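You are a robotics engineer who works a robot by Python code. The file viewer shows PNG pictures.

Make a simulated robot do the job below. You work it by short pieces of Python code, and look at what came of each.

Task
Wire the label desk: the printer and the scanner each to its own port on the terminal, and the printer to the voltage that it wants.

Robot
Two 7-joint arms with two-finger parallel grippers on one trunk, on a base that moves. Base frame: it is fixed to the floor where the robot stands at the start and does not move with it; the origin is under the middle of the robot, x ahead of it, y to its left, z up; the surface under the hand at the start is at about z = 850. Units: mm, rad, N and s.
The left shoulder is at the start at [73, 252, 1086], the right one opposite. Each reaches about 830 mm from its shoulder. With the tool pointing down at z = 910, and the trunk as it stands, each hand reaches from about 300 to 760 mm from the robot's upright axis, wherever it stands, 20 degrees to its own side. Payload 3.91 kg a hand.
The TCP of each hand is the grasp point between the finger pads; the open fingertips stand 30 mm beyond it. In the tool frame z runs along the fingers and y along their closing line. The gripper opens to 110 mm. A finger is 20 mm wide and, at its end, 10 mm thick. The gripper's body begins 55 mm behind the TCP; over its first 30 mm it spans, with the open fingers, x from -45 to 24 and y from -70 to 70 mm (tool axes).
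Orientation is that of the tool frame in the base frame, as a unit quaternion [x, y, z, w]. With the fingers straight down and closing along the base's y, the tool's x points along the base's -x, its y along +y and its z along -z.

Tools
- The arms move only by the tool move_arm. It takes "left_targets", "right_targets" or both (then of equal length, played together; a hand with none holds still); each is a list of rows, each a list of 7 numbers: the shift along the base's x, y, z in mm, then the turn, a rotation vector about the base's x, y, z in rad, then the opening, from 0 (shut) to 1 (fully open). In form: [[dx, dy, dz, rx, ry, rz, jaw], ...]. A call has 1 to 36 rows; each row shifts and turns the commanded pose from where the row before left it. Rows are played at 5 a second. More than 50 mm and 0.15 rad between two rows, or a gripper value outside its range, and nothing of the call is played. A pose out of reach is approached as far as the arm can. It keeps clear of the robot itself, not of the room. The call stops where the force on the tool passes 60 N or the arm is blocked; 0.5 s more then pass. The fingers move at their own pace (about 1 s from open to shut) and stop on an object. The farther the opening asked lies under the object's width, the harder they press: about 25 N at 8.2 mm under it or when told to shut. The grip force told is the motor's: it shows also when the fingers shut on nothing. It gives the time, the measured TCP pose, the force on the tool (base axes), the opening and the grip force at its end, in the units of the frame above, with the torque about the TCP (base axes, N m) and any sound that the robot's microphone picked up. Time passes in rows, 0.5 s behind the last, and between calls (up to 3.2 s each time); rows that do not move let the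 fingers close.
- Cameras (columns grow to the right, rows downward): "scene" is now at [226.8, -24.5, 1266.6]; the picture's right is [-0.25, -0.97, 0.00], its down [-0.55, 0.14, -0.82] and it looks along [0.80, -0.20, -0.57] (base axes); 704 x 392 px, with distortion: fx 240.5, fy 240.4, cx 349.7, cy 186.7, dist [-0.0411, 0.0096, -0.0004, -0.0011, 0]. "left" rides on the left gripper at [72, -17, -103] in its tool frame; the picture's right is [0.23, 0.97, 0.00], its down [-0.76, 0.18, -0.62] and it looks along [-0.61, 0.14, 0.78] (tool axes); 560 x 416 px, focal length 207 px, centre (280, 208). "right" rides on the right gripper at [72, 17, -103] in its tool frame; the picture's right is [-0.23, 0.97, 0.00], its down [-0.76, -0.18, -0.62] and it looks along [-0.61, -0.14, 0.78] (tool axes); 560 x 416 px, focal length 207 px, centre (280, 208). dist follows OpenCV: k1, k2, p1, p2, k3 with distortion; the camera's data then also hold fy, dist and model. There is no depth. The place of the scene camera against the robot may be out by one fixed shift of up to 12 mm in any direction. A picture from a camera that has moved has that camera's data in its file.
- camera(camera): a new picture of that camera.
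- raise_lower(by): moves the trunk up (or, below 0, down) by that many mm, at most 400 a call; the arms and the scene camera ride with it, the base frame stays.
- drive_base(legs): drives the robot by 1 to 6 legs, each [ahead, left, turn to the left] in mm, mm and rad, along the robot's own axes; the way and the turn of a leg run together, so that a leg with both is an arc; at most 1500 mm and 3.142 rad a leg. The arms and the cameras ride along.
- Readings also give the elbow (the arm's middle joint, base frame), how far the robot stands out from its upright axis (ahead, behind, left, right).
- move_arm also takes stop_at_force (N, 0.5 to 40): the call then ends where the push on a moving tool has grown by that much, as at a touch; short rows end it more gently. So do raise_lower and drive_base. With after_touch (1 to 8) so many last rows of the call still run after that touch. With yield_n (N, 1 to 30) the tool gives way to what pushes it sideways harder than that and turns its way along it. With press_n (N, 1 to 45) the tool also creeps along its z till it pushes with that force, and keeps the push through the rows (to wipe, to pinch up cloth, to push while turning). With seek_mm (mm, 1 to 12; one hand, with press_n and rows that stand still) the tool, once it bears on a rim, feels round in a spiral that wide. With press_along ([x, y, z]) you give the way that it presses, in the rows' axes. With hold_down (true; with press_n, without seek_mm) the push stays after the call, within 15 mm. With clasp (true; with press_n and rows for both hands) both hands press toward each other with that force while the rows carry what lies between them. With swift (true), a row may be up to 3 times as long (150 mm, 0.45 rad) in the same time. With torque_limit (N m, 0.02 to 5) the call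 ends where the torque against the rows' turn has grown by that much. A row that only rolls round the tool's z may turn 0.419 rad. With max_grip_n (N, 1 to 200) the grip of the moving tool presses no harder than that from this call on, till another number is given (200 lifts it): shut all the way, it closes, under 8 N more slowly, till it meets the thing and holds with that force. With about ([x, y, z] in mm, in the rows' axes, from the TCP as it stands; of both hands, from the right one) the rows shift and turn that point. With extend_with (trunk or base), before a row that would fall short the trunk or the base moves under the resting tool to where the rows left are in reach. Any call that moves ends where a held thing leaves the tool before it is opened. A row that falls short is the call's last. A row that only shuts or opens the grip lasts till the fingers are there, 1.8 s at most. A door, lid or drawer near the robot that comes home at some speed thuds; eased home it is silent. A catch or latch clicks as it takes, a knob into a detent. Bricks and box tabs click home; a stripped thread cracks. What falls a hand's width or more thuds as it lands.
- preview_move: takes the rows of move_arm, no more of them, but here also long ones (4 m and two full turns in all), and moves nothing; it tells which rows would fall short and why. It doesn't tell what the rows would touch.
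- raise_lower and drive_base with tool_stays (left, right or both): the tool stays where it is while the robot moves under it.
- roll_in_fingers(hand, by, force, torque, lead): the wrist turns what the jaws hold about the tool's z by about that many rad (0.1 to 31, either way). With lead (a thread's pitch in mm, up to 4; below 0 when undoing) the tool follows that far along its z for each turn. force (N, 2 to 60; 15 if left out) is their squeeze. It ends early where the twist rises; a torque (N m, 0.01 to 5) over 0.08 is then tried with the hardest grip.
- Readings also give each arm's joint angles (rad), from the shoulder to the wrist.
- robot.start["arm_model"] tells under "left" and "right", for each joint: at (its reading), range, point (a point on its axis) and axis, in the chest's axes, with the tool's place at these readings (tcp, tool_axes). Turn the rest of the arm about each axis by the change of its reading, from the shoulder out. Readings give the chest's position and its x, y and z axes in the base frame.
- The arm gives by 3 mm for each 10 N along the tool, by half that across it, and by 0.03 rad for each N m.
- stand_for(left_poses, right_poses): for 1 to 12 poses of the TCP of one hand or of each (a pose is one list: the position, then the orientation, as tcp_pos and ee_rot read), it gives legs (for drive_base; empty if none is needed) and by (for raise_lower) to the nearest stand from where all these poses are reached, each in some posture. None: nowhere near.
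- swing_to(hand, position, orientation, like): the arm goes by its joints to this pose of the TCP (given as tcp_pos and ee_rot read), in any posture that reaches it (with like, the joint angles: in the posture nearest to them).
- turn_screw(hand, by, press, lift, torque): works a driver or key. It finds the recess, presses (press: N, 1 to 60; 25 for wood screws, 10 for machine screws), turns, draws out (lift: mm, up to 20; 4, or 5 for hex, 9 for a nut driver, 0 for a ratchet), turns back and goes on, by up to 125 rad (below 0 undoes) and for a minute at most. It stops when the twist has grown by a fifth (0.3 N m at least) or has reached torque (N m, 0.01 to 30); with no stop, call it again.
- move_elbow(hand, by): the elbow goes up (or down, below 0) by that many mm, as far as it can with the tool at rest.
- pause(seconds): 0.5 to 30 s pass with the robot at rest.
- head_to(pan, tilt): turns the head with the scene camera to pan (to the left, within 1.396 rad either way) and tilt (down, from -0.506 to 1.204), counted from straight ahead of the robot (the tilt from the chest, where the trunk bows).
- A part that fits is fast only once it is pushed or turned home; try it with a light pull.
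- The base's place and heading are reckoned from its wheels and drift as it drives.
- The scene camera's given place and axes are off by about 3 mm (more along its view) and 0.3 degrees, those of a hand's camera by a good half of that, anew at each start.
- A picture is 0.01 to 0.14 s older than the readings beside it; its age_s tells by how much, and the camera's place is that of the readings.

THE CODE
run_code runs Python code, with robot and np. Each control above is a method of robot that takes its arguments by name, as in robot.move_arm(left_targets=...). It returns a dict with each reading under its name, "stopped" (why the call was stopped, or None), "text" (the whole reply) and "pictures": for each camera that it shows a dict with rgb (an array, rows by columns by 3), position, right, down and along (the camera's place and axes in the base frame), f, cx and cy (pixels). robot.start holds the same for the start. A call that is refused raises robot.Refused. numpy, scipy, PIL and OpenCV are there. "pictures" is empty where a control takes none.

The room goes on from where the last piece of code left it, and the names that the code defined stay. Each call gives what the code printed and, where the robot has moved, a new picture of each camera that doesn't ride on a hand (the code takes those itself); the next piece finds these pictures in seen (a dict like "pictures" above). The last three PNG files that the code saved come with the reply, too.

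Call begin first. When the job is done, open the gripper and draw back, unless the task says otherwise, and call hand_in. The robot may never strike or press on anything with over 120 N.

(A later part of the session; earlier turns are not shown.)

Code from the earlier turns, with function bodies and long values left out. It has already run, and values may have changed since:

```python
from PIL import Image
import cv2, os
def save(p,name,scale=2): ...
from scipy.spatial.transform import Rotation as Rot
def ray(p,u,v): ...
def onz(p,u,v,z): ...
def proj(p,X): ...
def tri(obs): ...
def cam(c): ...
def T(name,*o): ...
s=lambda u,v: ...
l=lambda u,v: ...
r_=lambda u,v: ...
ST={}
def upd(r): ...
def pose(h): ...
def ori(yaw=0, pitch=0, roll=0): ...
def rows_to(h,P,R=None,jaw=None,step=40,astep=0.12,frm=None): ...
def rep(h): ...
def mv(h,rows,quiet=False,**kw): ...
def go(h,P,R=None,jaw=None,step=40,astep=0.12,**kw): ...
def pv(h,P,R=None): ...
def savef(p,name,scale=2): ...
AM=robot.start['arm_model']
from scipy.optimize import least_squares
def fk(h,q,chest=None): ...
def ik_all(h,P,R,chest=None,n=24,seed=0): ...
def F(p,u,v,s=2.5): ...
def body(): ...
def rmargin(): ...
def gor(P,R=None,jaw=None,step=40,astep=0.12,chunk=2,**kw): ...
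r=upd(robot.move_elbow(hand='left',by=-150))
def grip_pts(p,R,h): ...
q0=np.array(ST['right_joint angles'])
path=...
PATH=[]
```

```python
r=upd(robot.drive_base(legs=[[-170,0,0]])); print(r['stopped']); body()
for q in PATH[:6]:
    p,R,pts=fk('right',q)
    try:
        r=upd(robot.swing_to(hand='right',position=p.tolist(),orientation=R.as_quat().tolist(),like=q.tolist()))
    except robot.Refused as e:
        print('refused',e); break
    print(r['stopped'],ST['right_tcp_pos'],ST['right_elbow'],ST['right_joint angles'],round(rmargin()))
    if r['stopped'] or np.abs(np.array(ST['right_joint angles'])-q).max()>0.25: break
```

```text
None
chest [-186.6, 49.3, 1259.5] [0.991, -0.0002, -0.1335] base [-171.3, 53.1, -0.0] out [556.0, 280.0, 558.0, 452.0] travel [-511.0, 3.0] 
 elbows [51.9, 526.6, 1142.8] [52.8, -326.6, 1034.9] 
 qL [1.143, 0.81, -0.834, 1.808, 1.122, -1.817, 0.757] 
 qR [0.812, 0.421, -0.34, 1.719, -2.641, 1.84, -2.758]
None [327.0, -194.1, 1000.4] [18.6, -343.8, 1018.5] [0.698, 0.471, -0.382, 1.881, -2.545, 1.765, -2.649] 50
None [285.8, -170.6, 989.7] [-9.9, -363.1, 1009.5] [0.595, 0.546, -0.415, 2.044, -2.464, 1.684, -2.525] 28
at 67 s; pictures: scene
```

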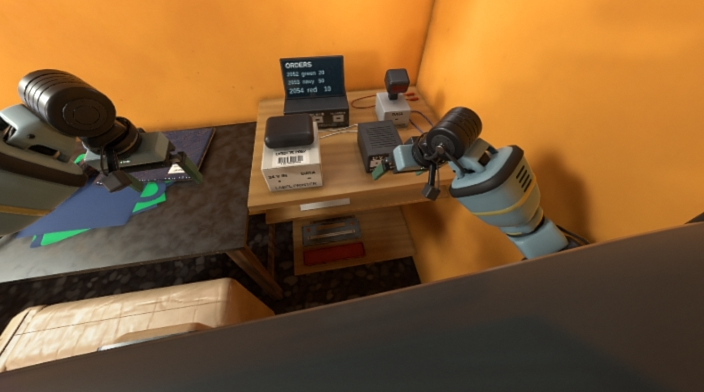

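```python
r=upd(robot.move_elbow(hand='right',by=-50)); print(r['stopped'],ST['right_elbow'],ST['right_joint angles'],rmargin())
q0=np.array(ST['right_joint angles'])
path=[q0,np.array([0.35,0.2,-0.1,1.9,-2.1,1.0,-2.0]),np.array([0.0,0.2,0,1.5,-1.6,0.5,-1.6]),np.array([0.0,0.15,0,0.5,-1.6,0.3,-1.6])]
PATH=[]
for a,b in zip(path[:-1],path[1:]):
    for t in(1/4,1/2,3/4,1):
        q=a+(b-a)*t; p,R,pts=fk('right',q); g=grip_pts(p,R,'right'); PATH.append(q)
        print(np.round(q,2).tolist(),'tcp',p,'elb',pts[3],'wr',pts[5],'gmin',g.min(0),'gmax',g.max(0))
```

```text
None [-22.6, -272.6, 966.6] [0.497, 0.229, -0.145, 2.04, -2.717, 1.871, -2.834] 134.10000000000002
[0.46, 0.22, -0.13, 2.0, -2.56, 1.65, -2.63] tcp [ 300.5 -136.8  988.7] elb [ -34.8 -270.9  959.8] wr [ 209.7 -210.7 1138.3] gmin [ 168.1 -252.2  931.6] gmax [ 324.6  -64.8 1125.8]
[0.42, 0.21, -0.12, 1.97, -2.41, 1.44, -2.42] tcp [ 312.1 -108.1  995.5] elb [ -45.7 -268.9  954.7] wr [ 211.3 -214.3 1116.6] gmin [ 179.9 -238.5  927.2] gmax [ 344.4  -41.7 1128.8]
[0.39, 0.21, -0.11, 1.94, -2.25, 1.22, -2.21] tcp [ 322.   -89.2 1008.7] elb [ -56.8 -266.9  950.1] wr [ 211.6 -217.9 1094.4] gmin [ 192.5 -218.9  936.7] gmax [ 363.   -37.5 1123.4]
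[0.35, 0.2, -0.1, 1.9, -2.1, 1.0, -2.0] tcp [ 332.1  -83.4 1024.7] elb [ -68.1 -264.8  945.9] wr [ 210.3 -221.5 1071.8] gmin [ 207.5 -194.7  954. ] gmax [ 381.2  -54.3 1123.5]
[0.26, 0.2, -0.08, 1.8, -1.98, 0.88, -1.9] tcp [ 329.8 -100.   972.2] elb [ -95.8 -265.5  938.6] wr [ 202.4 -235.1 1012.4] gmin [ 207.2 -224.8  902.5] gmax [ 388.8  -56.4 1065.7]
[0.18, 0.2, -0.05, 1.7, -1.85, 0.75, -1.8] tcp [ 321.4 -124.   915. ] elb [-124.  -266.3  933.7] wr [ 183.6 -249.3  952.6] gmin [ 191.3 -256.2  848. ] gmax [ 386.   -67.2 1017.5]
[0.09, 0.2, -0.02, 1.6, -1.72, 0.62, -1.7] tcp [ 303.9 -154.9  852.7] elb [-152.5 -267.   931.3] wr [ 153.9 -263.8  894.6] gmin [ 172.8 -286.1  797.5] gmax [368.  -88.3 967.1]
[0.0, 0.2, 0.0, 1.5, -1.6, 0.5, -1.6] tcp [ 274.  -191.8  786.1] elb [-181.2 -267.7  931.4] wr [ 113.6 -278.1  840.4] gmin [ 137.6 -312.9  750.1] gmax [ 333.9 -120.1  907.9]
[0.0, 0.19, 0.0, 1.25, -1.6, 0.45, -1.6] tcp [ 232.4 -216.5  679. ] elb [-181.3 -263.7  930.6] wr [  81.7 -287.2  770.7] gmin [  95.5 -330.8  654.1] gmax [ 288.9 -144.6  812.3]
[0.0, 0.18, 0.0, 1.0, -1.6, 0.4, -1.6] tcp [ 163.8 -237.   584.3] elb [-181.4 -259.6  929.9] wr [  33.4 -293.   710.7] gmin [  34.9 -343.9  553.8] gmax [ 213.8 -165.4  722.8]
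[0.0, 0.16, 0.0, 0.75, -1.6, 0.35, -1.6] tcp [  72.1 -252.4  508.6] elb [-181.5 -255.5  929.2] wr [ -28.3 -295.3  664.2] gmin [ -40.8 -352.   472.3] gmax [ 113.3 -181.6  645.2]
[0.0, 0.15, 0.0, 0.5, -1.6, 0.3, -1.6] tcp [ -36.9 -262.4  457.4] elb [-181.6 -251.4  928.5] wr [ -99.5 -293.9  634.1] gmin [-127.3 -354.9  418.7] gmax [  20.3 -192.6  584.6]
at 68 s; pictures: scene
```

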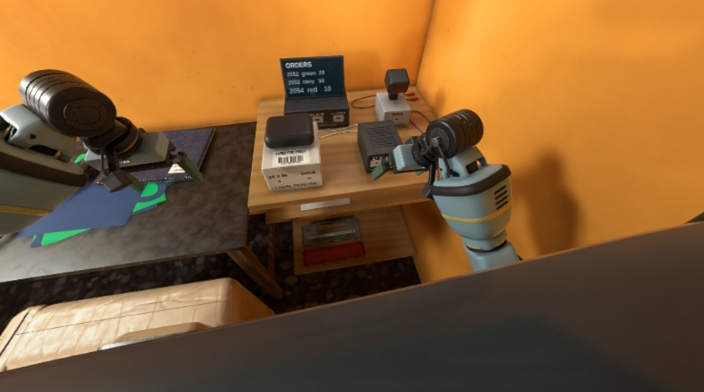

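```python
path=[q0,np.array([0.15,0.2,-0.1,2.0,-2.1,1.0,-2.0]),np.array([-0.3,0.2,0,1.6,-1.6,0.5,-1.6]),np.array([0.0,0.15,0,0.5,-1.6,0.3,-1.6])]
PATH=[]
for a,b in zip(path[:-1],path[1:]):
    for t in(1/3,2/3,1):
        q=a+(b-a)*t; PATH.append(q)
for q in PATH:
    p,R,pts=fk('right',q); g=grip_pts(p,R,'right')
    print('plan',g.min(0),g.max(0))
    if g[:,0].max()>315 and g[:,2].min()<900: print('too near'); break
    try:
        r=upd(robot.swing_to(hand='right',position=p.tolist(),orientation=R.as_quat().tolist(),like=q.tolist()))
    except robot.Refused as e:
        print('refused',e); break
    print(r['stopped'],ST['right_tcp_pos'],ST['right_elbow'],ST['right_joint angles'],round(rmargin()))
    if r['stopped'] or rmargin()<70: break
```

```text
plan [ 153.3 -245.9  909.1] [ 310.9  -52.5 1108.3]
None [282.5, -120.9, 970.8] [-37.5, -384.2, 1013.2] [0.525, 0.625, -0.497, 2.03, -2.306, 1.274, -2.21] 6
at 70 s; pictures: scene
```

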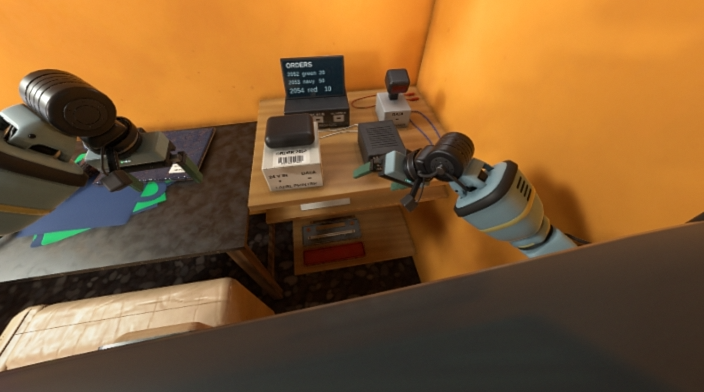

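```python
r=upd(robot.move_elbow(hand='right',by=-80)); print(r['stopped'],ST['right_elbow'],ST['right_joint angles'],rmargin())
def gor(P,R=None,jaw=None,step=30,astep=0.1,ylim=-300,quiet=False):
    rows=rows_to('right',P,R,jaw,step,astep); worst=999
    for row in rows:
        r=mv('right',[row],quiet=True); worst=min(worst,rmargin())
        if r['stopped']: raise RuntimeError(r['stopped'])
        if ST['right_elbow'][1]<ylim:
            upd(robot.move_elbow(hand='right',by=-40))
        if rmargin()<55: raise RuntimeError('elbow %s'%rmargin())
    print(ST['right_tcp_pos'],'elbow',ST['right_elbow'],'margin',round(rmargin()),'worst',round(worst),'q',ST['right_joint angles']); return r
for q in PATH[1:6]:
    p,R,pts=fk('right',q); g=grip_pts(p,R,'right')
    print('plan',g.min(0),g.max(0))
    if g[:,0].max()>315 and g[:,2].min()<900: print('too near'); break
    gor(p,R)
```

```text
None [-59.8, -250.8, 945.0] [0.375, 0.152, -0.08, 2.028, -2.552, 1.627, -2.615] 162.10000000000002
plan [ 149.1 -222.3  893.6] [ 315.8  -32.1 1087.7]
too near
at 71 s; pictures: scene
```

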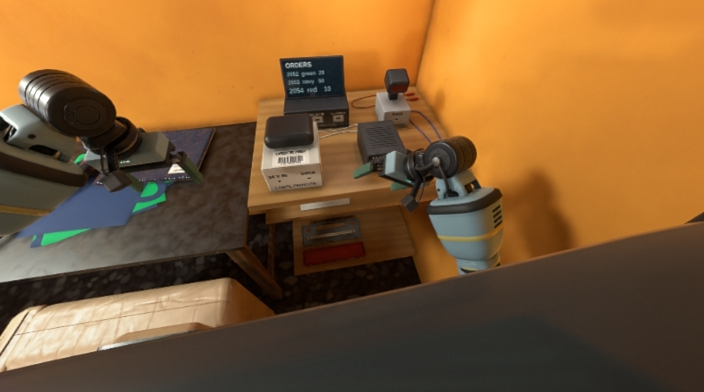

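```python
for q in PATH[1:7]:
    p,R,pts=fk('right',q); g=grip_pts(p,R,'right')
    print('plan',g.min(0),g.max(0))
    if ((g[:,0]>310)&(g[:,2]<885)).any(): print('too near'); break
    gor(p,R)
```

```text
plan [ 149.1 -222.3  893.6] [ 315.8  -32.1 1087.7]
[277.1, -89.5, 965.0] elbow [-98.5, -227.3, 931.8] margin 170 worst 151 q [0.26, 0.086, -0.023, 2.011, -2.358, 1.386, -2.374]
plan [ 153.2 -187.5  897.9] [ 323.9  -45.8 1072.6]
[269.9, -76.4, 968.1] elbow [-130.2, -174.7, 927.6] margin 187 worst 174 q [0.152, -0.089, 0.112, 2.0, -2.199, 1.264, -2.189]
plan [ 121.  -227.9  827.7] [313.1 -50.9 995.1]
[247.1, -97.0, 890.5] elbow [-180.6, -179.4, 924.3] margin 172 worst 172 q [0.012, -0.084, 0.162, 1.869, -2.061, 1.108, -2.012]
plan [  78.4 -268.4  759.2] [273.5 -71.6 928.4]
[205.3, -135.7, 806.3] elbow [-222.5, -178.7, 925.9] margin 153 worst 153 q [-0.12, -0.087, 0.237, 1.738, -1.923, 0.969, -1.847]
plan [  -1.  -305.5  690.2] [ 197.8 -111.6  845. ]
[135.6, -184.5, 712.8] elbow [-267.9, -190.9, 938.3] margin 138 worst 138 q [-0.264, -0.054, 0.274, 1.597, -1.805, 0.778, -1.662]
plan [ -27.  -330.8  571.2] [ 157.3 -146.1  740. ]
[106.2, -218.6, 603.7] elbow [-239.7, -204.1, 929.9] margin 130 worst 130 q [-0.166, -0.028, 0.314, 1.232, -1.848, 0.656, -1.672]
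at 91 s; pictures: scene
```

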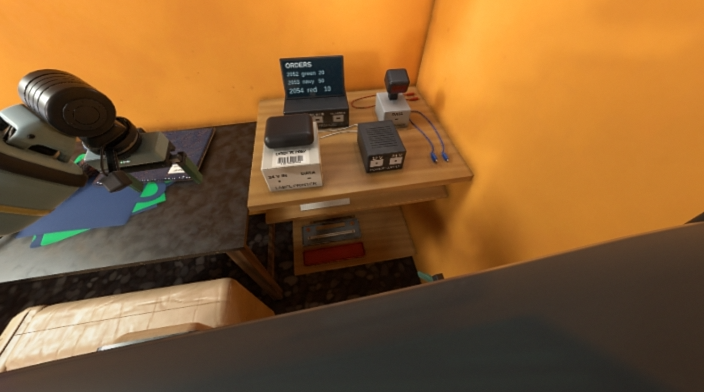

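```python
for q in PATH[7:]:
    p,R,pts=fk('right',q); gor(p,R)
mv('right',[[0,0,0,0,0,0,0.1]])
body()
```

```text
[42.5, -245.1, 513.2] elbow [-206.2, -214.2, 926.1] margin 127 worst 127 q [-0.072, 0.01, 0.358, 0.857, -1.881, 0.529, -1.677]
[-36.3, -262.4, 457.2] elbow [-176.6, -233.2, 925.8] margin 125 worst 125 q [0.014, 0.063, 0.353, 0.503, -1.908, 0.391, -1.648]
right p [ -36.4 -262.4  457.3] z [0.329, 0.167, -0.929] y [0.179, -0.977, -0.112] F [-0.4, 0.3, 0.0] T [-0.01, 0.0, 0.0] gap 11.4 gf 0.1 stop None
chest [-186.7, 50.6, 1260.3] [0.9911, -0.0002, -0.1331] base [-171.5, 53.1, -0.0] out [514.0, 280.0, 558.0, 388.0] travel [-511.0, 3.0] 
 elbows [52.0, 525.1, 1144.5] [-176.6, -233.2, 925.8] 
 qL [1.141, 0.808, -0.836, 1.806, 1.122, -1.815, 0.756] 
 qR [0.014, 0.065, 0.351, 0.504, -1.909, 0.391, -1.644]
at 97 s; pictures: scene
```

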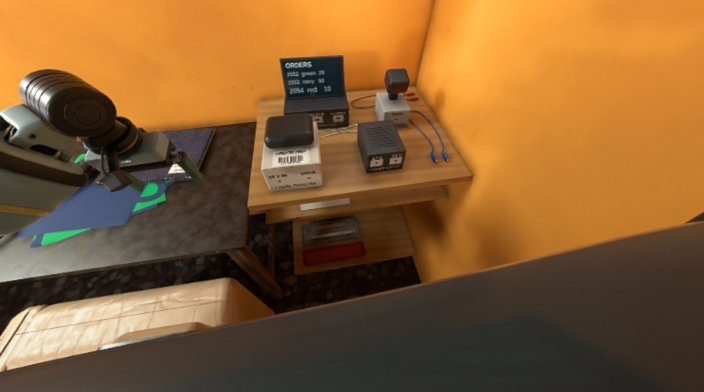

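```python
def gol(P,R=None,jaw=None,step=40,astep=0.12,fix=True,**kw):
    r=go('left',P,R,jaw,step,astep,quiet=True,**kw)
    if fix and not r['stopped']:
        for k in range(2):
            p,Rr=pose('left')
            if np.linalg.norm(p-P)>1.2 and np.linalg.norm(p-P)<12: r=go('left',P,R,quiet=True)
    rep('left'); print('   elbow',ST['left_elbow'],'q',ST['left_joint angles']); return r
gol([290,200,1040],ori(0,25))
gol([290,110,930],ori(0,30))
A1=cam('left'); savef(A1,'a.png',2.5)
```

```text
left p [ 290.1  199.1 1040.2] z [0.422, 0.007, -0.907] y [-0.005, 1.0, 0.005] F [-1.2, -0.3, -0.6] T [-0.05, -0.02, -0.02] gap 109.9 gf 0.0 stop None
   elbow [82.1, 456.1, 1106.6] q [1.103, 0.562, -0.984, 2.012, 0.77, -1.801, 1.093]
left p [289.2 109.8 930.6] z [0.499, 0.0, -0.867] y [0.0, 1.0, 0.0] F [-0.1, 0.4, -0.5] T [0.0, -0.02, -0.03] gap 109.9 gf 0.1 stop None
   elbow [80.2, 392.1, 1052.7] q [0.976, 0.361, -1.203, 1.822, 0.426, -1.597, 1.206]
at 99 s; pictures: scene, a.png
```

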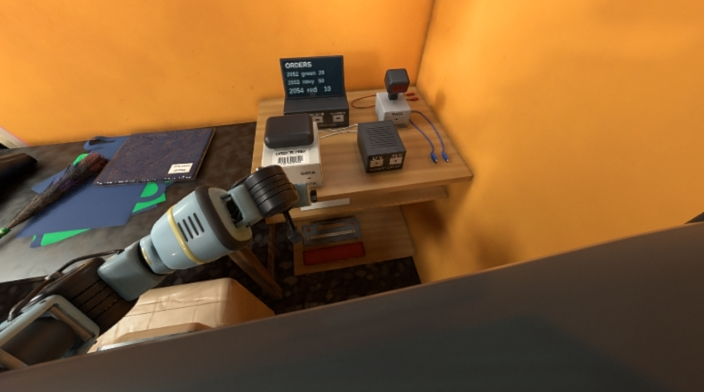

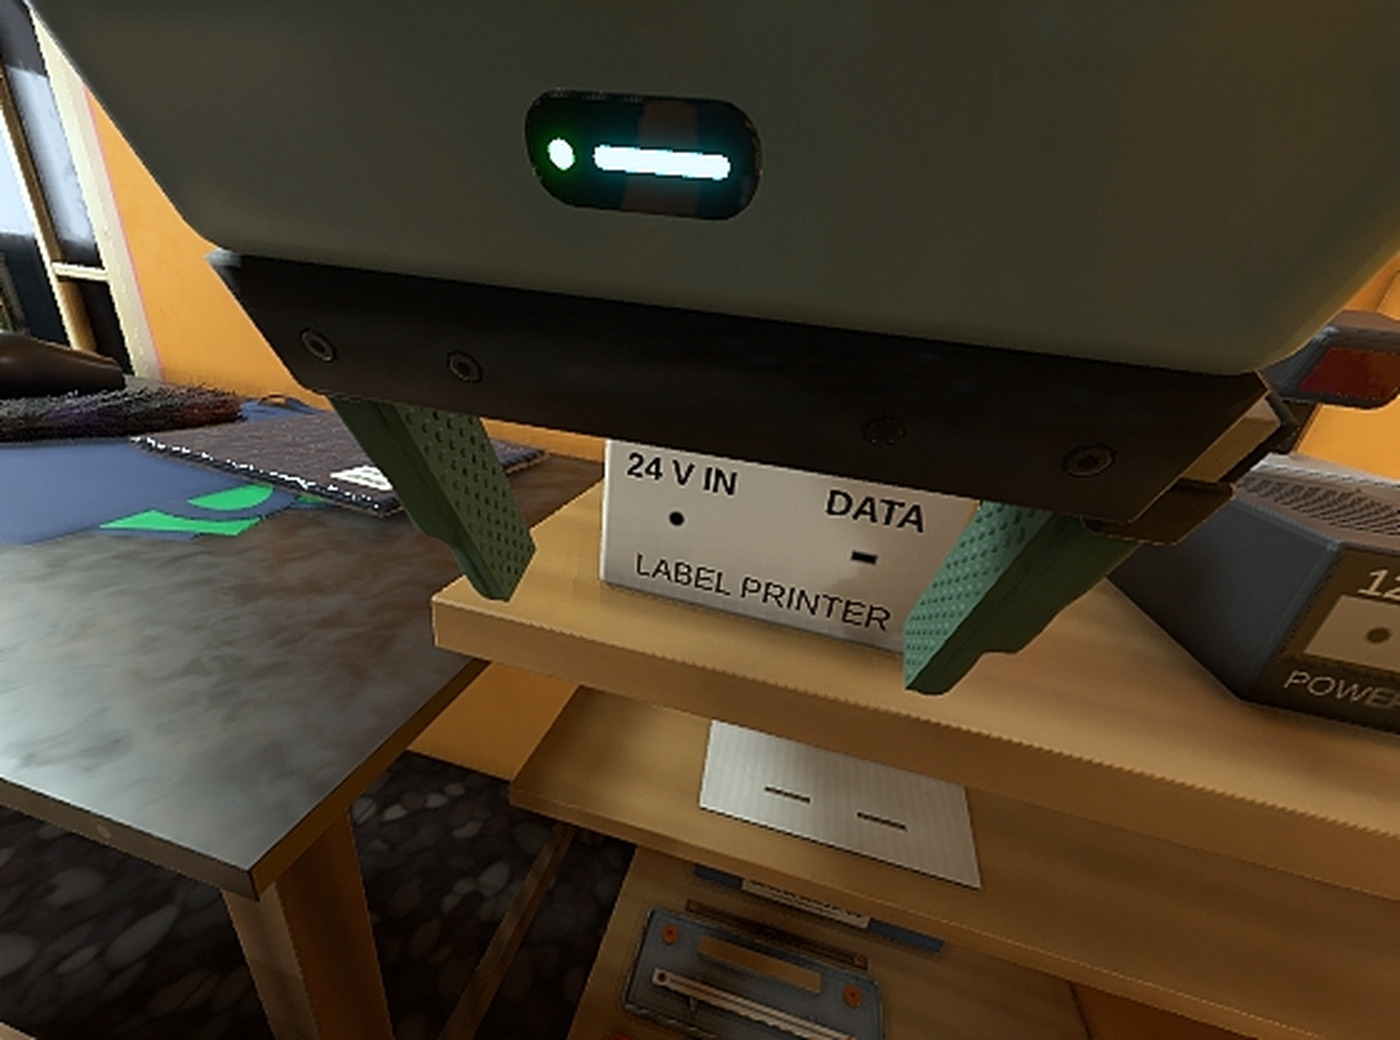

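```python
def crop(p,u,v,w=40,h=30,s=12,flip=True):
    # u,v raw pixel centre; returns enlarged crop (flipped for hand cams)
    M=np.array([[s,0,0],[0,s,0]],float)
    if flip: M=-M
    M[:,2]=np.array([w*s,h*s])-M[:,:2]@np.array([u,v])
    return cv2.warpAffine(p['rgb'],M,(2*w*s,2*h*s),flags=cv2.INTER_CUBIC)
def ortho(p,O,ex,ey,w,h,s=10,grid=True):
    # image right = ex, image down = ey, centre O; w,h half sizes mm
    a=(np.arange(2*w*s)-w*s)/s; b=(np.arange(2*h*s)-h*s)/s
    X=np.array(O,float)+a[None,:,None]*np.array(ex,float)+b[:,None,None]*np.array(ey,float)
    uv=proj(p,X.reshape(-1,3)).reshape(len(b),len(a),2).astype(np.float32)
    im=cv2.remap(p['rgb'],uv[...,0],uv[...,1],cv2.INTER_CUBIC)
    if grid:
        for k in range(-(w//10)*10,w+1,10):
            cv2.line(im,((k+w)*s,0),((k+w)*s,12),(255,0,255),1); cv2.putText(im,str(k),((k+w)*s+2,24),0,0.4,(255,0,255),1)
        for k in range(-(h//10)*10,h+1,10):
            cv2.line(im,(0,(k+h)*s),(12,(k+h)*s),(255,0,255),1); cv2.putText(im,str(k),(14,(k+h)*s+4),0,0.4,(255,0,255),1)
        cv2.drawMarker(im,(w*s,h*s),(0,255,0),cv2.MARKER_CROSS,8,1)
    return im
def sv(im,name): Image.fromarray(im).save(name)
def blob(p,u,v,r=9):
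    # centroid of dark blob near raw (u,v)
    g=p['rgb'].astype(float).mean(2)
    for it in range(2):
        u0,v0=int(round(u)),int(round(v)); w=g[v0-r:v0+r+1,u0-r:u0+r+1]
        sm=cv2.GaussianBlur(w,(0,0),0.8); yy,xx=np.mgrid[-r:r+1,-r:r+1]
        k=np.unravel_index(np.argmin(sm+0.6*(xx**2+yy**2)),sm.shape); lo=sm[k]
        hi=np.percentile(w,70); m=(w<(lo+hi)/2).astype(np.uint8)
        n,lab=cv2.connectedComponents(m); m=(lab==lab[k]).astype(np.uint8); md=cv2.dilate(m,np.ones((3,3),np.uint8))
        ring=(cv2.dilate(md,np.ones((3,3),np.uint8))-md)>0; hi=np.median(w[ring]); lo=np.percentile(w[m>0],30)
        wt=np.clip((hi-w)/(hi-lo),0,1)*md
        u,v=u0+(wt*xx).sum()/wt.sum(),v0+(wt*yy).sum()/wt.sum()
    return p,u,v
gol([335,70,925],ori(0,30)); A2=cam('left')
gol([335,150,925],ori(0,30)); A3=cam('left')
gol([330,110,950],ori(0,5)); A4=cam('left')
savef(A2,'a.png',2.5);savef(A4,'b.png',2.5)
print(onz(*F(A1,864,557),895),onz(*F(A1,677,519),895))
```

```text
left p [334.1  70.6 925.7] z [0.5, 0.0, -0.866] y [0.0, 1.0, 0.0] F [1.2, -0.3, -0.2] T [0.0, -0.01, 0.03] gap 109.9 gf 0.0 stop None
   elbow [99.7, 342.2, 1064.3] q [1.044, 0.211, -1.213, 1.56, 0.436, -1.51, 1.155]
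left p [335.  150.5 924.3] z [0.499, -0.002, -0.867] y [0.002, 1.0, -0.001] F [-0.6, -0.4, 0.8] T [-0.02, -0.01, 0.0] gap 109.9 gf 0.0 stop None
   elbow [79.4, 412.0, 1065.4] q [0.995, 0.419, -1.154, 1.705, 0.482, -1.471, 1.089]
left p [330.6 109.9 949.6] z [0.088, -0.0, -0.996] y [0.002, 1.0, 0.0] F [0.4, -0.3, 0.0] T [-0.01, -0.02, 0.01] gap 109.9 gf 0.0 stop None
   elbow [119.0, 346.8, 1091.0] q [1.138, 0.209, -1.065, 1.382, 0.873, -1.73, 0.944]
[384.3  52.9 895. ] [387.8 136.2 895. ]
at 105 s; pictures: scene, a.png, b.png
```

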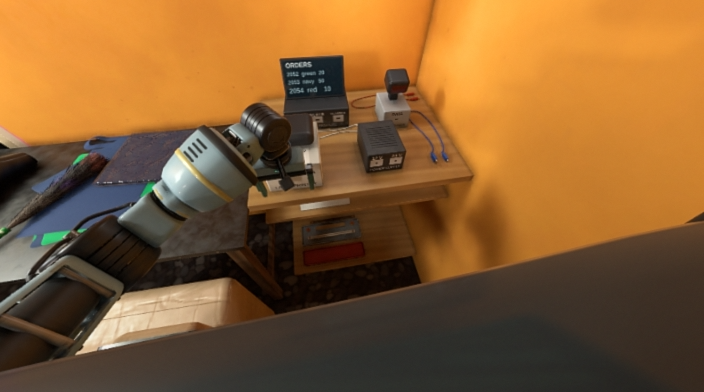

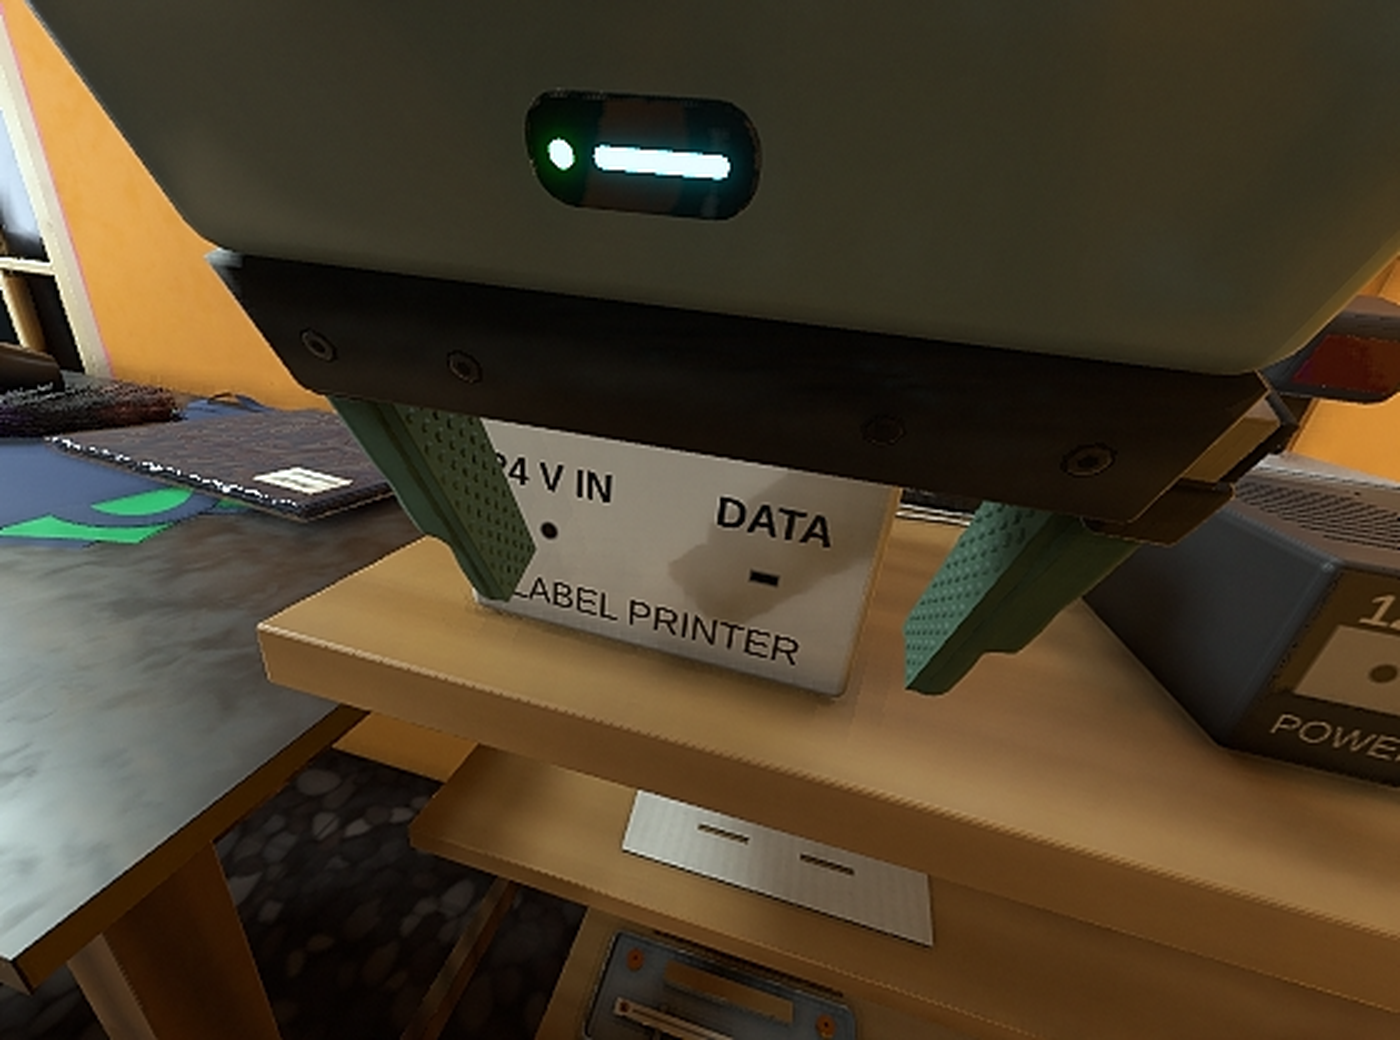

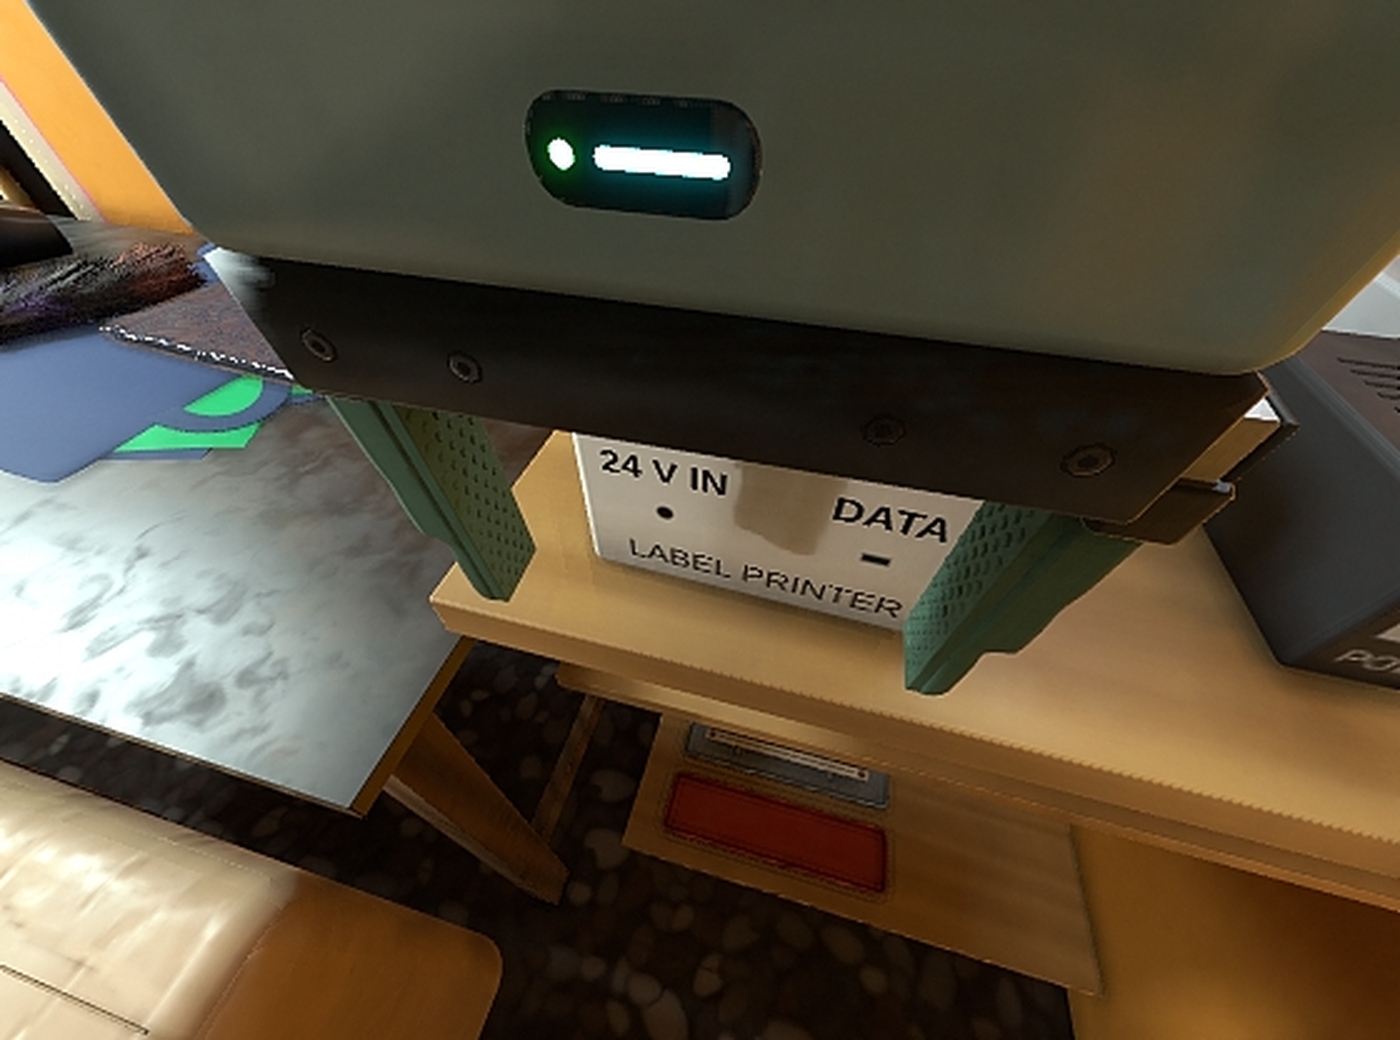

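```python
np.set_printoptions(precision=2,suppress=True,linewidth=150)
def visible_l(u,v):
    return 10<u<550 and 10<v<400
def port(views,X0):
    X=np.array(X0,float)
    for it in range(2):
        obs=[blob(p,*proj(p,X)) for p in views]
        X,res=tri(obs)
    print(X,res); return X
PD=port([A1,A2,A3,A4][:2]+[A4],[384.3,52.9,895])
PP=port([A1,A3,A4],[387.8,136.2,895])
d=PP-PD; print(np.degrees(np.arctan2(-d[0],d[1])))
ey=d/np.linalg.norm(d)
sv(np.vstack([ortho(A2,PD,-ey,[0,0,-1],30,20,16),ortho(A3,PP,-ey,[0,0,-1],30,20,16)]),'a.png')
T('printer bottom L',F(A1,605,583),F(A4,598,558))
T('desk corner top',F(A1,432,600),F(A4,430,598),F(A2,257,627))
```

```text
[385.62  53.37 894.57] [[0.7, 0.4], [-1.8, 0.1], [1.0, -0.6]]
[392.97 138.06 893.2 ] [[0.3, 0.1], [-0.5, -0.4], [0.1, 0.3]]
-4.959456031933096
printer bottom L [394.75 172.24 850.08] [[0.8, 0.2], [-0.8, -0.2]]
desk corner top [355.47 240.99 847.05] [[0.6, 0.7], [0.3, -0.6], [-1.4, -0.3]]
at 105 s; pictures: a.png
```

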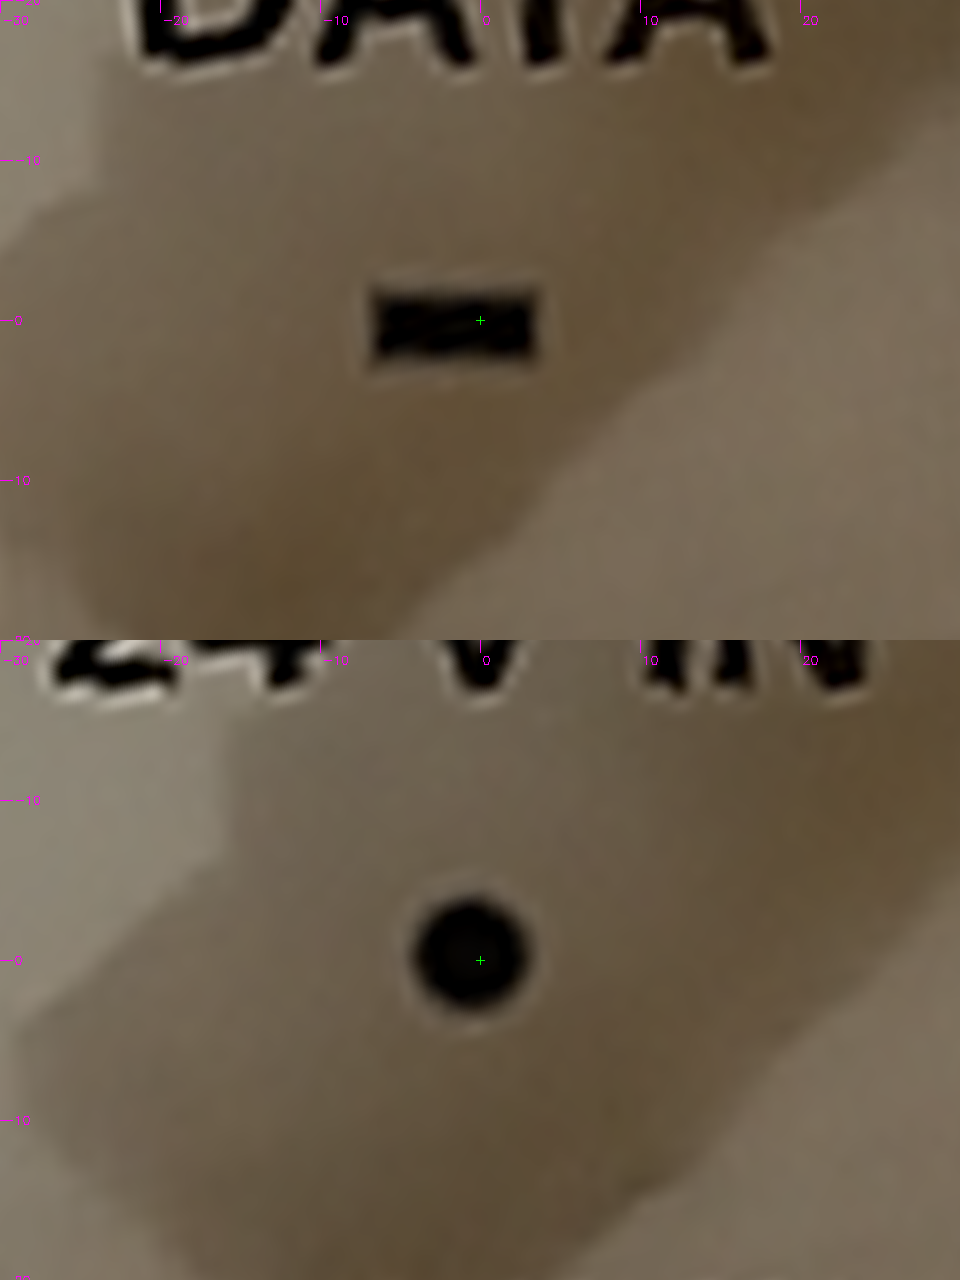

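```python
def chest_at(bx,by,hd):
    Rz=Rot.from_euler('z',hd,degrees=True)
    cp=np.array([bx,by,0])+Rz.apply([-15,-2.5,1260]); ca=Rz.apply(np.array([[0.9911,0,-0.1331],[0,1,0],[0.1331,0,0.9911]]))
    return cp,ca
RG=np.array(AM['left']['range']); QM=np.array([1.1,0.3,-1.1,1.4,0.7,-1.5,0.0])
def ikl(P,R,chest=None,j7s=(-2,0,2)):
    best=None
    for j7 in j7s:
        def res(q):
            p,Rr,_=fk('left',q,chest); m=np.minimum(q-RG[:,0],RG[:,1]-q)
            return np.r_[(p-P),300*(Rr*R.inv()).as_rotvec(),3*np.maximum(0,0.35-m),0.2*(q[2]-QM[2])]
        q0=QM.copy(); q0[6]=j7
        s_=least_squares(res,q0,bounds=(RG[:,0],RG[:,1]),max_nfev=30)
        e=np.linalg.norm(s_.fun[:6]); m=np.minimum(s_.x-RG[:,0],RG[:,1]-s_.x).min()
        if best is None or (e-m)<(best[0]-best[1]): best=(e,m,s_.x)
    return best
TG={'whiteA':([640,-170,883],ori(-90,0)),'whiteC':([600,-170,883],ori(-90,0)),'tPRN':([630,80,918],ori(-5,0)),'tSCN':([615,-75,918],ori(-5,0)),
    'scn':([570,-277,918],ori(0,0)),'blue':([430,-362,883],ori(180,0)),'blue2':([430,-400,883],ori(180,0,10)),'ps':([370,-210,918],ori(0,0)),'redloop':([800,-165,883],ori(-15,25)),'red':([760,-400,883],ori(-80,20,25))}
for b in [(0,50,0),(120,0,-15),(120,-20,-30),(120,-30,-50)]:
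    print(b); c=chest_at(*b)
    for n,(P,R) in TG.items():
        e,m,q=ikl(np.array(P,float),R,c); print('   ',n,round(e,1),round(m,2),np.round(q,2).tolist(),fk('left',q,c)[2][3].round())
```

```text
(0, 50, 0)
    whiteA 148.5 0.0 [1.4, -0.4, -1.57, 0.39, 1.32, -1.12, -0.74] [ 286.  142. 1169.]
    whiteC 123.8 0.0 [1.38, -0.4, -1.57, 0.45, 1.31, -1.16, -0.69] [ 284.  142. 1165.]
    tPRN 31.1 0.15 [1.45, -0.24, -1.36, 0.19, 1.25, -1.32, 0.35] [ 312.  192. 1183.]
    tSCN 76.2 0.0 [1.45, -0.4, -1.57, 0.27, 1.4, -1.25, 0.6] [ 290.  142. 1184.]
    scn 172.0 0.0 [1.42, -0.4, -1.57, 0.65, 1.29, -1.15, 1.08] [ 288.  142. 1174.]
    blue 190.6 0.0 [1.26, -0.4, -1.57, 0.93, 1.11, -1.16, -1.78] [ 271.  142. 1131.]
    blue2 198.3 0.0 [1.24, -0.4, -1.57, 0.93, 1.12, -0.99, -1.78] [ 268.  142. 1125.]
    ps 48.4 0.0 [1.31, -0.4, -1.57, 0.99, 1.18, -1.42, 1.4] [ 277.  142. 1144.]
    redloop 206.0 0.0 [1.39, -0.4, -1.57, 0.24, 1.13, -0.68, 0.53] [ 285.  142. 1166.]
    red 306.7 0.0 [1.34, -0.4, -1.57, 0.54, 0.92, -0.57, -0.32] [ 280.  142. 1153.]
(120, 0, -15)
    whiteA 0.0 0.17 [1.37, -0.23, -1.53, 0.47, 1.31, -1.33, -0.59] [ 452.   61. 1153.]
    whiteC 0.0 0.31 [1.31, -0.09, -1.48, 0.84, 1.2, -1.41, -0.36] [ 468.  102. 1134.]
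    tPRN 0.0 0.41 [1.13, 0.63, -1.19, 1.59, 1.12, -1.6, 1.03] [ 472.  345. 1113.]
    tSCN 0.0 0.38 [1.2, 0.21, -1.22, 1.28, 1.03, -1.63, 1.13] [ 485.  205. 1106.]
    scn 21.3 0.0 [1.41, -0.4, -1.57, 0.51, 1.33, -1.36, 1.2] [ 421.   14. 1172.]
    blue 65.5 0.0 [1.25, -0.4, -1.57, 0.9, 1.12, -1.34, -1.55] [ 404.   19. 1128.]
    blue2 71.1 0.0 [1.24, -0.4, -1.57, 0.9, 1.1, -1.16, -1.55] [ 403.   19. 1125.]
    ps 0.0 0.25 [1.21, -0.15, -1.55, 1.51, 1.08, -1.63, 1.9] [ 445.   89. 1104.]
    redloop 40.4 0.15 [1.36, -0.25, -1.45, 0.19, 1.05, -0.85, 0.58] [ 448.   54. 1156.]
    red 140.5 0.0 [1.34, -0.4, -1.57, 0.34, 0.95, -0.68, -0.25] [ 415.   16. 1153.]
(120, -20, -30)
    whiteA 0.0 0.57 [1.27, 0.35, -1.4, 1.18, 1.19, -1.43, -0.22] [ 547.  120. 1126.]
    whiteC 0.0 0.54 [1.24, 0.37, -1.4, 1.35, 1.15, -1.47, -0.09] [ 546.  131. 1118.]
    tPRN 0.0 0.49 [0.9, 1.06, -1.02, 1.89, 1.17, -1.52, 1.17] [ 510.  363. 1135.]
    tSCN 0.0 0.39 [1.11, 0.64, -1.18, 1.65, 1.11, -1.62, 1.34] [ 546.  226. 1108.]
    scn 0.0 0.43 [1.26, 0.02, -1.24, 1.01, 1.03, -1.58, 1.43] [ 503.   24. 1121.]
    blue 0.0 0.09 [1.3, -0.31, -1.55, 0.8, 1.19, -1.4, -1.48] [ 429.  -60. 1135.]
    blue2 0.0 0.06 [1.29, -0.34, -1.55, 0.74, 1.18, -1.22, -1.5] [ 421.  -65. 1136.]
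    ps 0.0 0.35 [1.19, 0.15, -1.51, 1.79, 1.07, -1.66, 2.13] [ 511.   64. 1095.]
    redloop 0.0 0.65 [1.23, 0.25, -1.19, 0.77, 0.76, -1.1, 0.83] [ 536.   93. 1118.]
    red 72.8 0.13 [1.37, -0.27, -1.56, 0.19, 1.05, -0.71, -0.28] [ 446.  -55. 1153.]
(120, -30, -50)
    whiteA 0.0 0.61 [1.13, 0.9, -1.32, 1.66, 1.2, -1.39, 0.05] [ 626.  131. 1138.]
    whiteC 0.0 0.55 [1.04, 0.88, -1.24, 1.77, 1.13, -1.46, 0.15] [ 619.  134. 1120.]
    tPRN 0.0 0.34 [0.57, 1.68, -1.03, 2.17, 1.3, -1.03, 1.38] [ 576.  334. 1274.]
    tSCN 0.0 0.49 [0.81, 1.16, -0.98, 2.02, 1.17, -1.49, 1.56] [ 611.  231. 1146.]
    scn 0.0 0.36 [1.1, 0.55, -1.13, 1.54, 1.07, -1.64, 1.73] [ 593.   31. 1100.]
    blue 0.0 0.47 [1.19, 0.21, -1.39, 1.36, 1.07, -1.53, -1.15] [ 532.  -72. 1099.]
    blue2 0.0 0.59 [1.19, 0.19, -1.38, 1.33, 0.99, -1.37, -1.15] [ 528.  -75. 1098.]
    ps 0.0 0.34 [1.13, 0.5, -1.46, 2.09, 1.05, -1.66, 2.42] [ 583.   13. 1094.]
    redloop 0.0 0.74 [0.88, 0.83, -0.88, 1.39, 0.68, -1.27, 1.07] [ 605.  139. 1093.]
    red 0.0 0.49 [1.25, 0.18, -1.12, 0.53, 0.64, -0.94, -0.13] [ 536.  -85. 1124.]
at 105 s; pictures: none, as the robot has not moved
```

```python
gol([280,250,1000],ori(0,0),fix=False)
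gol([250,280,960],ori(-80,0),fix=False)
pv('left',[250,300,930],ori(-150,35))
```

```text
left p [ 278.8  250.9 1002.9] z [0.004, -0.002, -1.0] y [-0.004, 1.0, -0.002] F [0.0, -0.8, 0.5] T [0.02, -0.01, 0.02] gap 109.9 gf 0.1 stop None
   elbow [85.2, 486.4, 1140.2] q [1.222, 0.661, -1.105, 1.765, 1.22, -1.778, 0.981]
left p [250.7 279.1 957. ] z [0.001, 0.004, -1.0] y [0.984, 0.176, 0.002] F [0.1, 0.5, -0.8] T [0.01, 0.0, -0.03] gap 109.9 gf 0.0 stop None
   elbow [63.6, 520.7, 1142.8] q [1.216, 0.798, -1.262, 1.855, 1.227, -1.614, -0.396]
every row is in reach
at 109 s; pictures: scene
```

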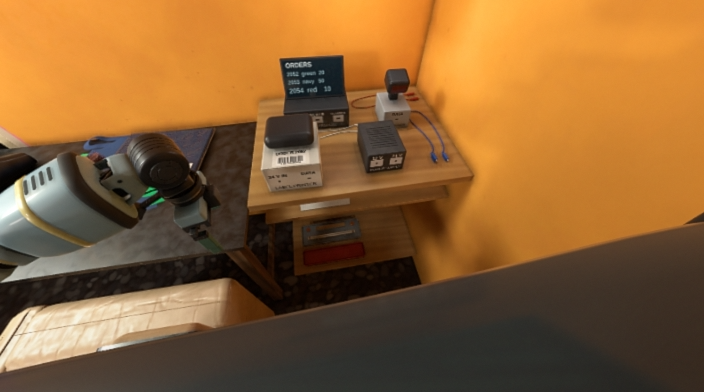

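```python
gol([250,300,960],ori(-150,40),fix=False); B1=cam('left'); savef(B1,'a.png',2.5)
gol([220,160,960],ori(-165,40),fix=False); B2=cam('left'); savef(B2,'b.png',2.5)
```

```text
left p [249.4 300.1 960.2] z [-0.556, -0.322, -0.766] y [0.5, -0.866, 0.001] F [-0.1, 0.2, 0.2] T [0.02, 0.02, 0.05] gap 109.9 gf 0.1 stop None
   elbow [77.4, 494.4, 1133.8] q [1.196, 0.691, -1.169, 1.295, 1.803, -1.848, -2.011]
left p [218.5 158.9 961.3] z [-0.62, -0.163, -0.768] y [0.257, -0.967, -0.002] F [-0.5, -0.4, -0.3] T [-0.02, 0.01, -0.02] gap 109.9 gf 0.0 stop None
   elbow [117.8, 407.8, 1128.8] q [1.258, 0.417, -1.314, 1.349, 1.805, -1.817, -1.922]
at 114 s; pictures: scene, a.png, b.png
```

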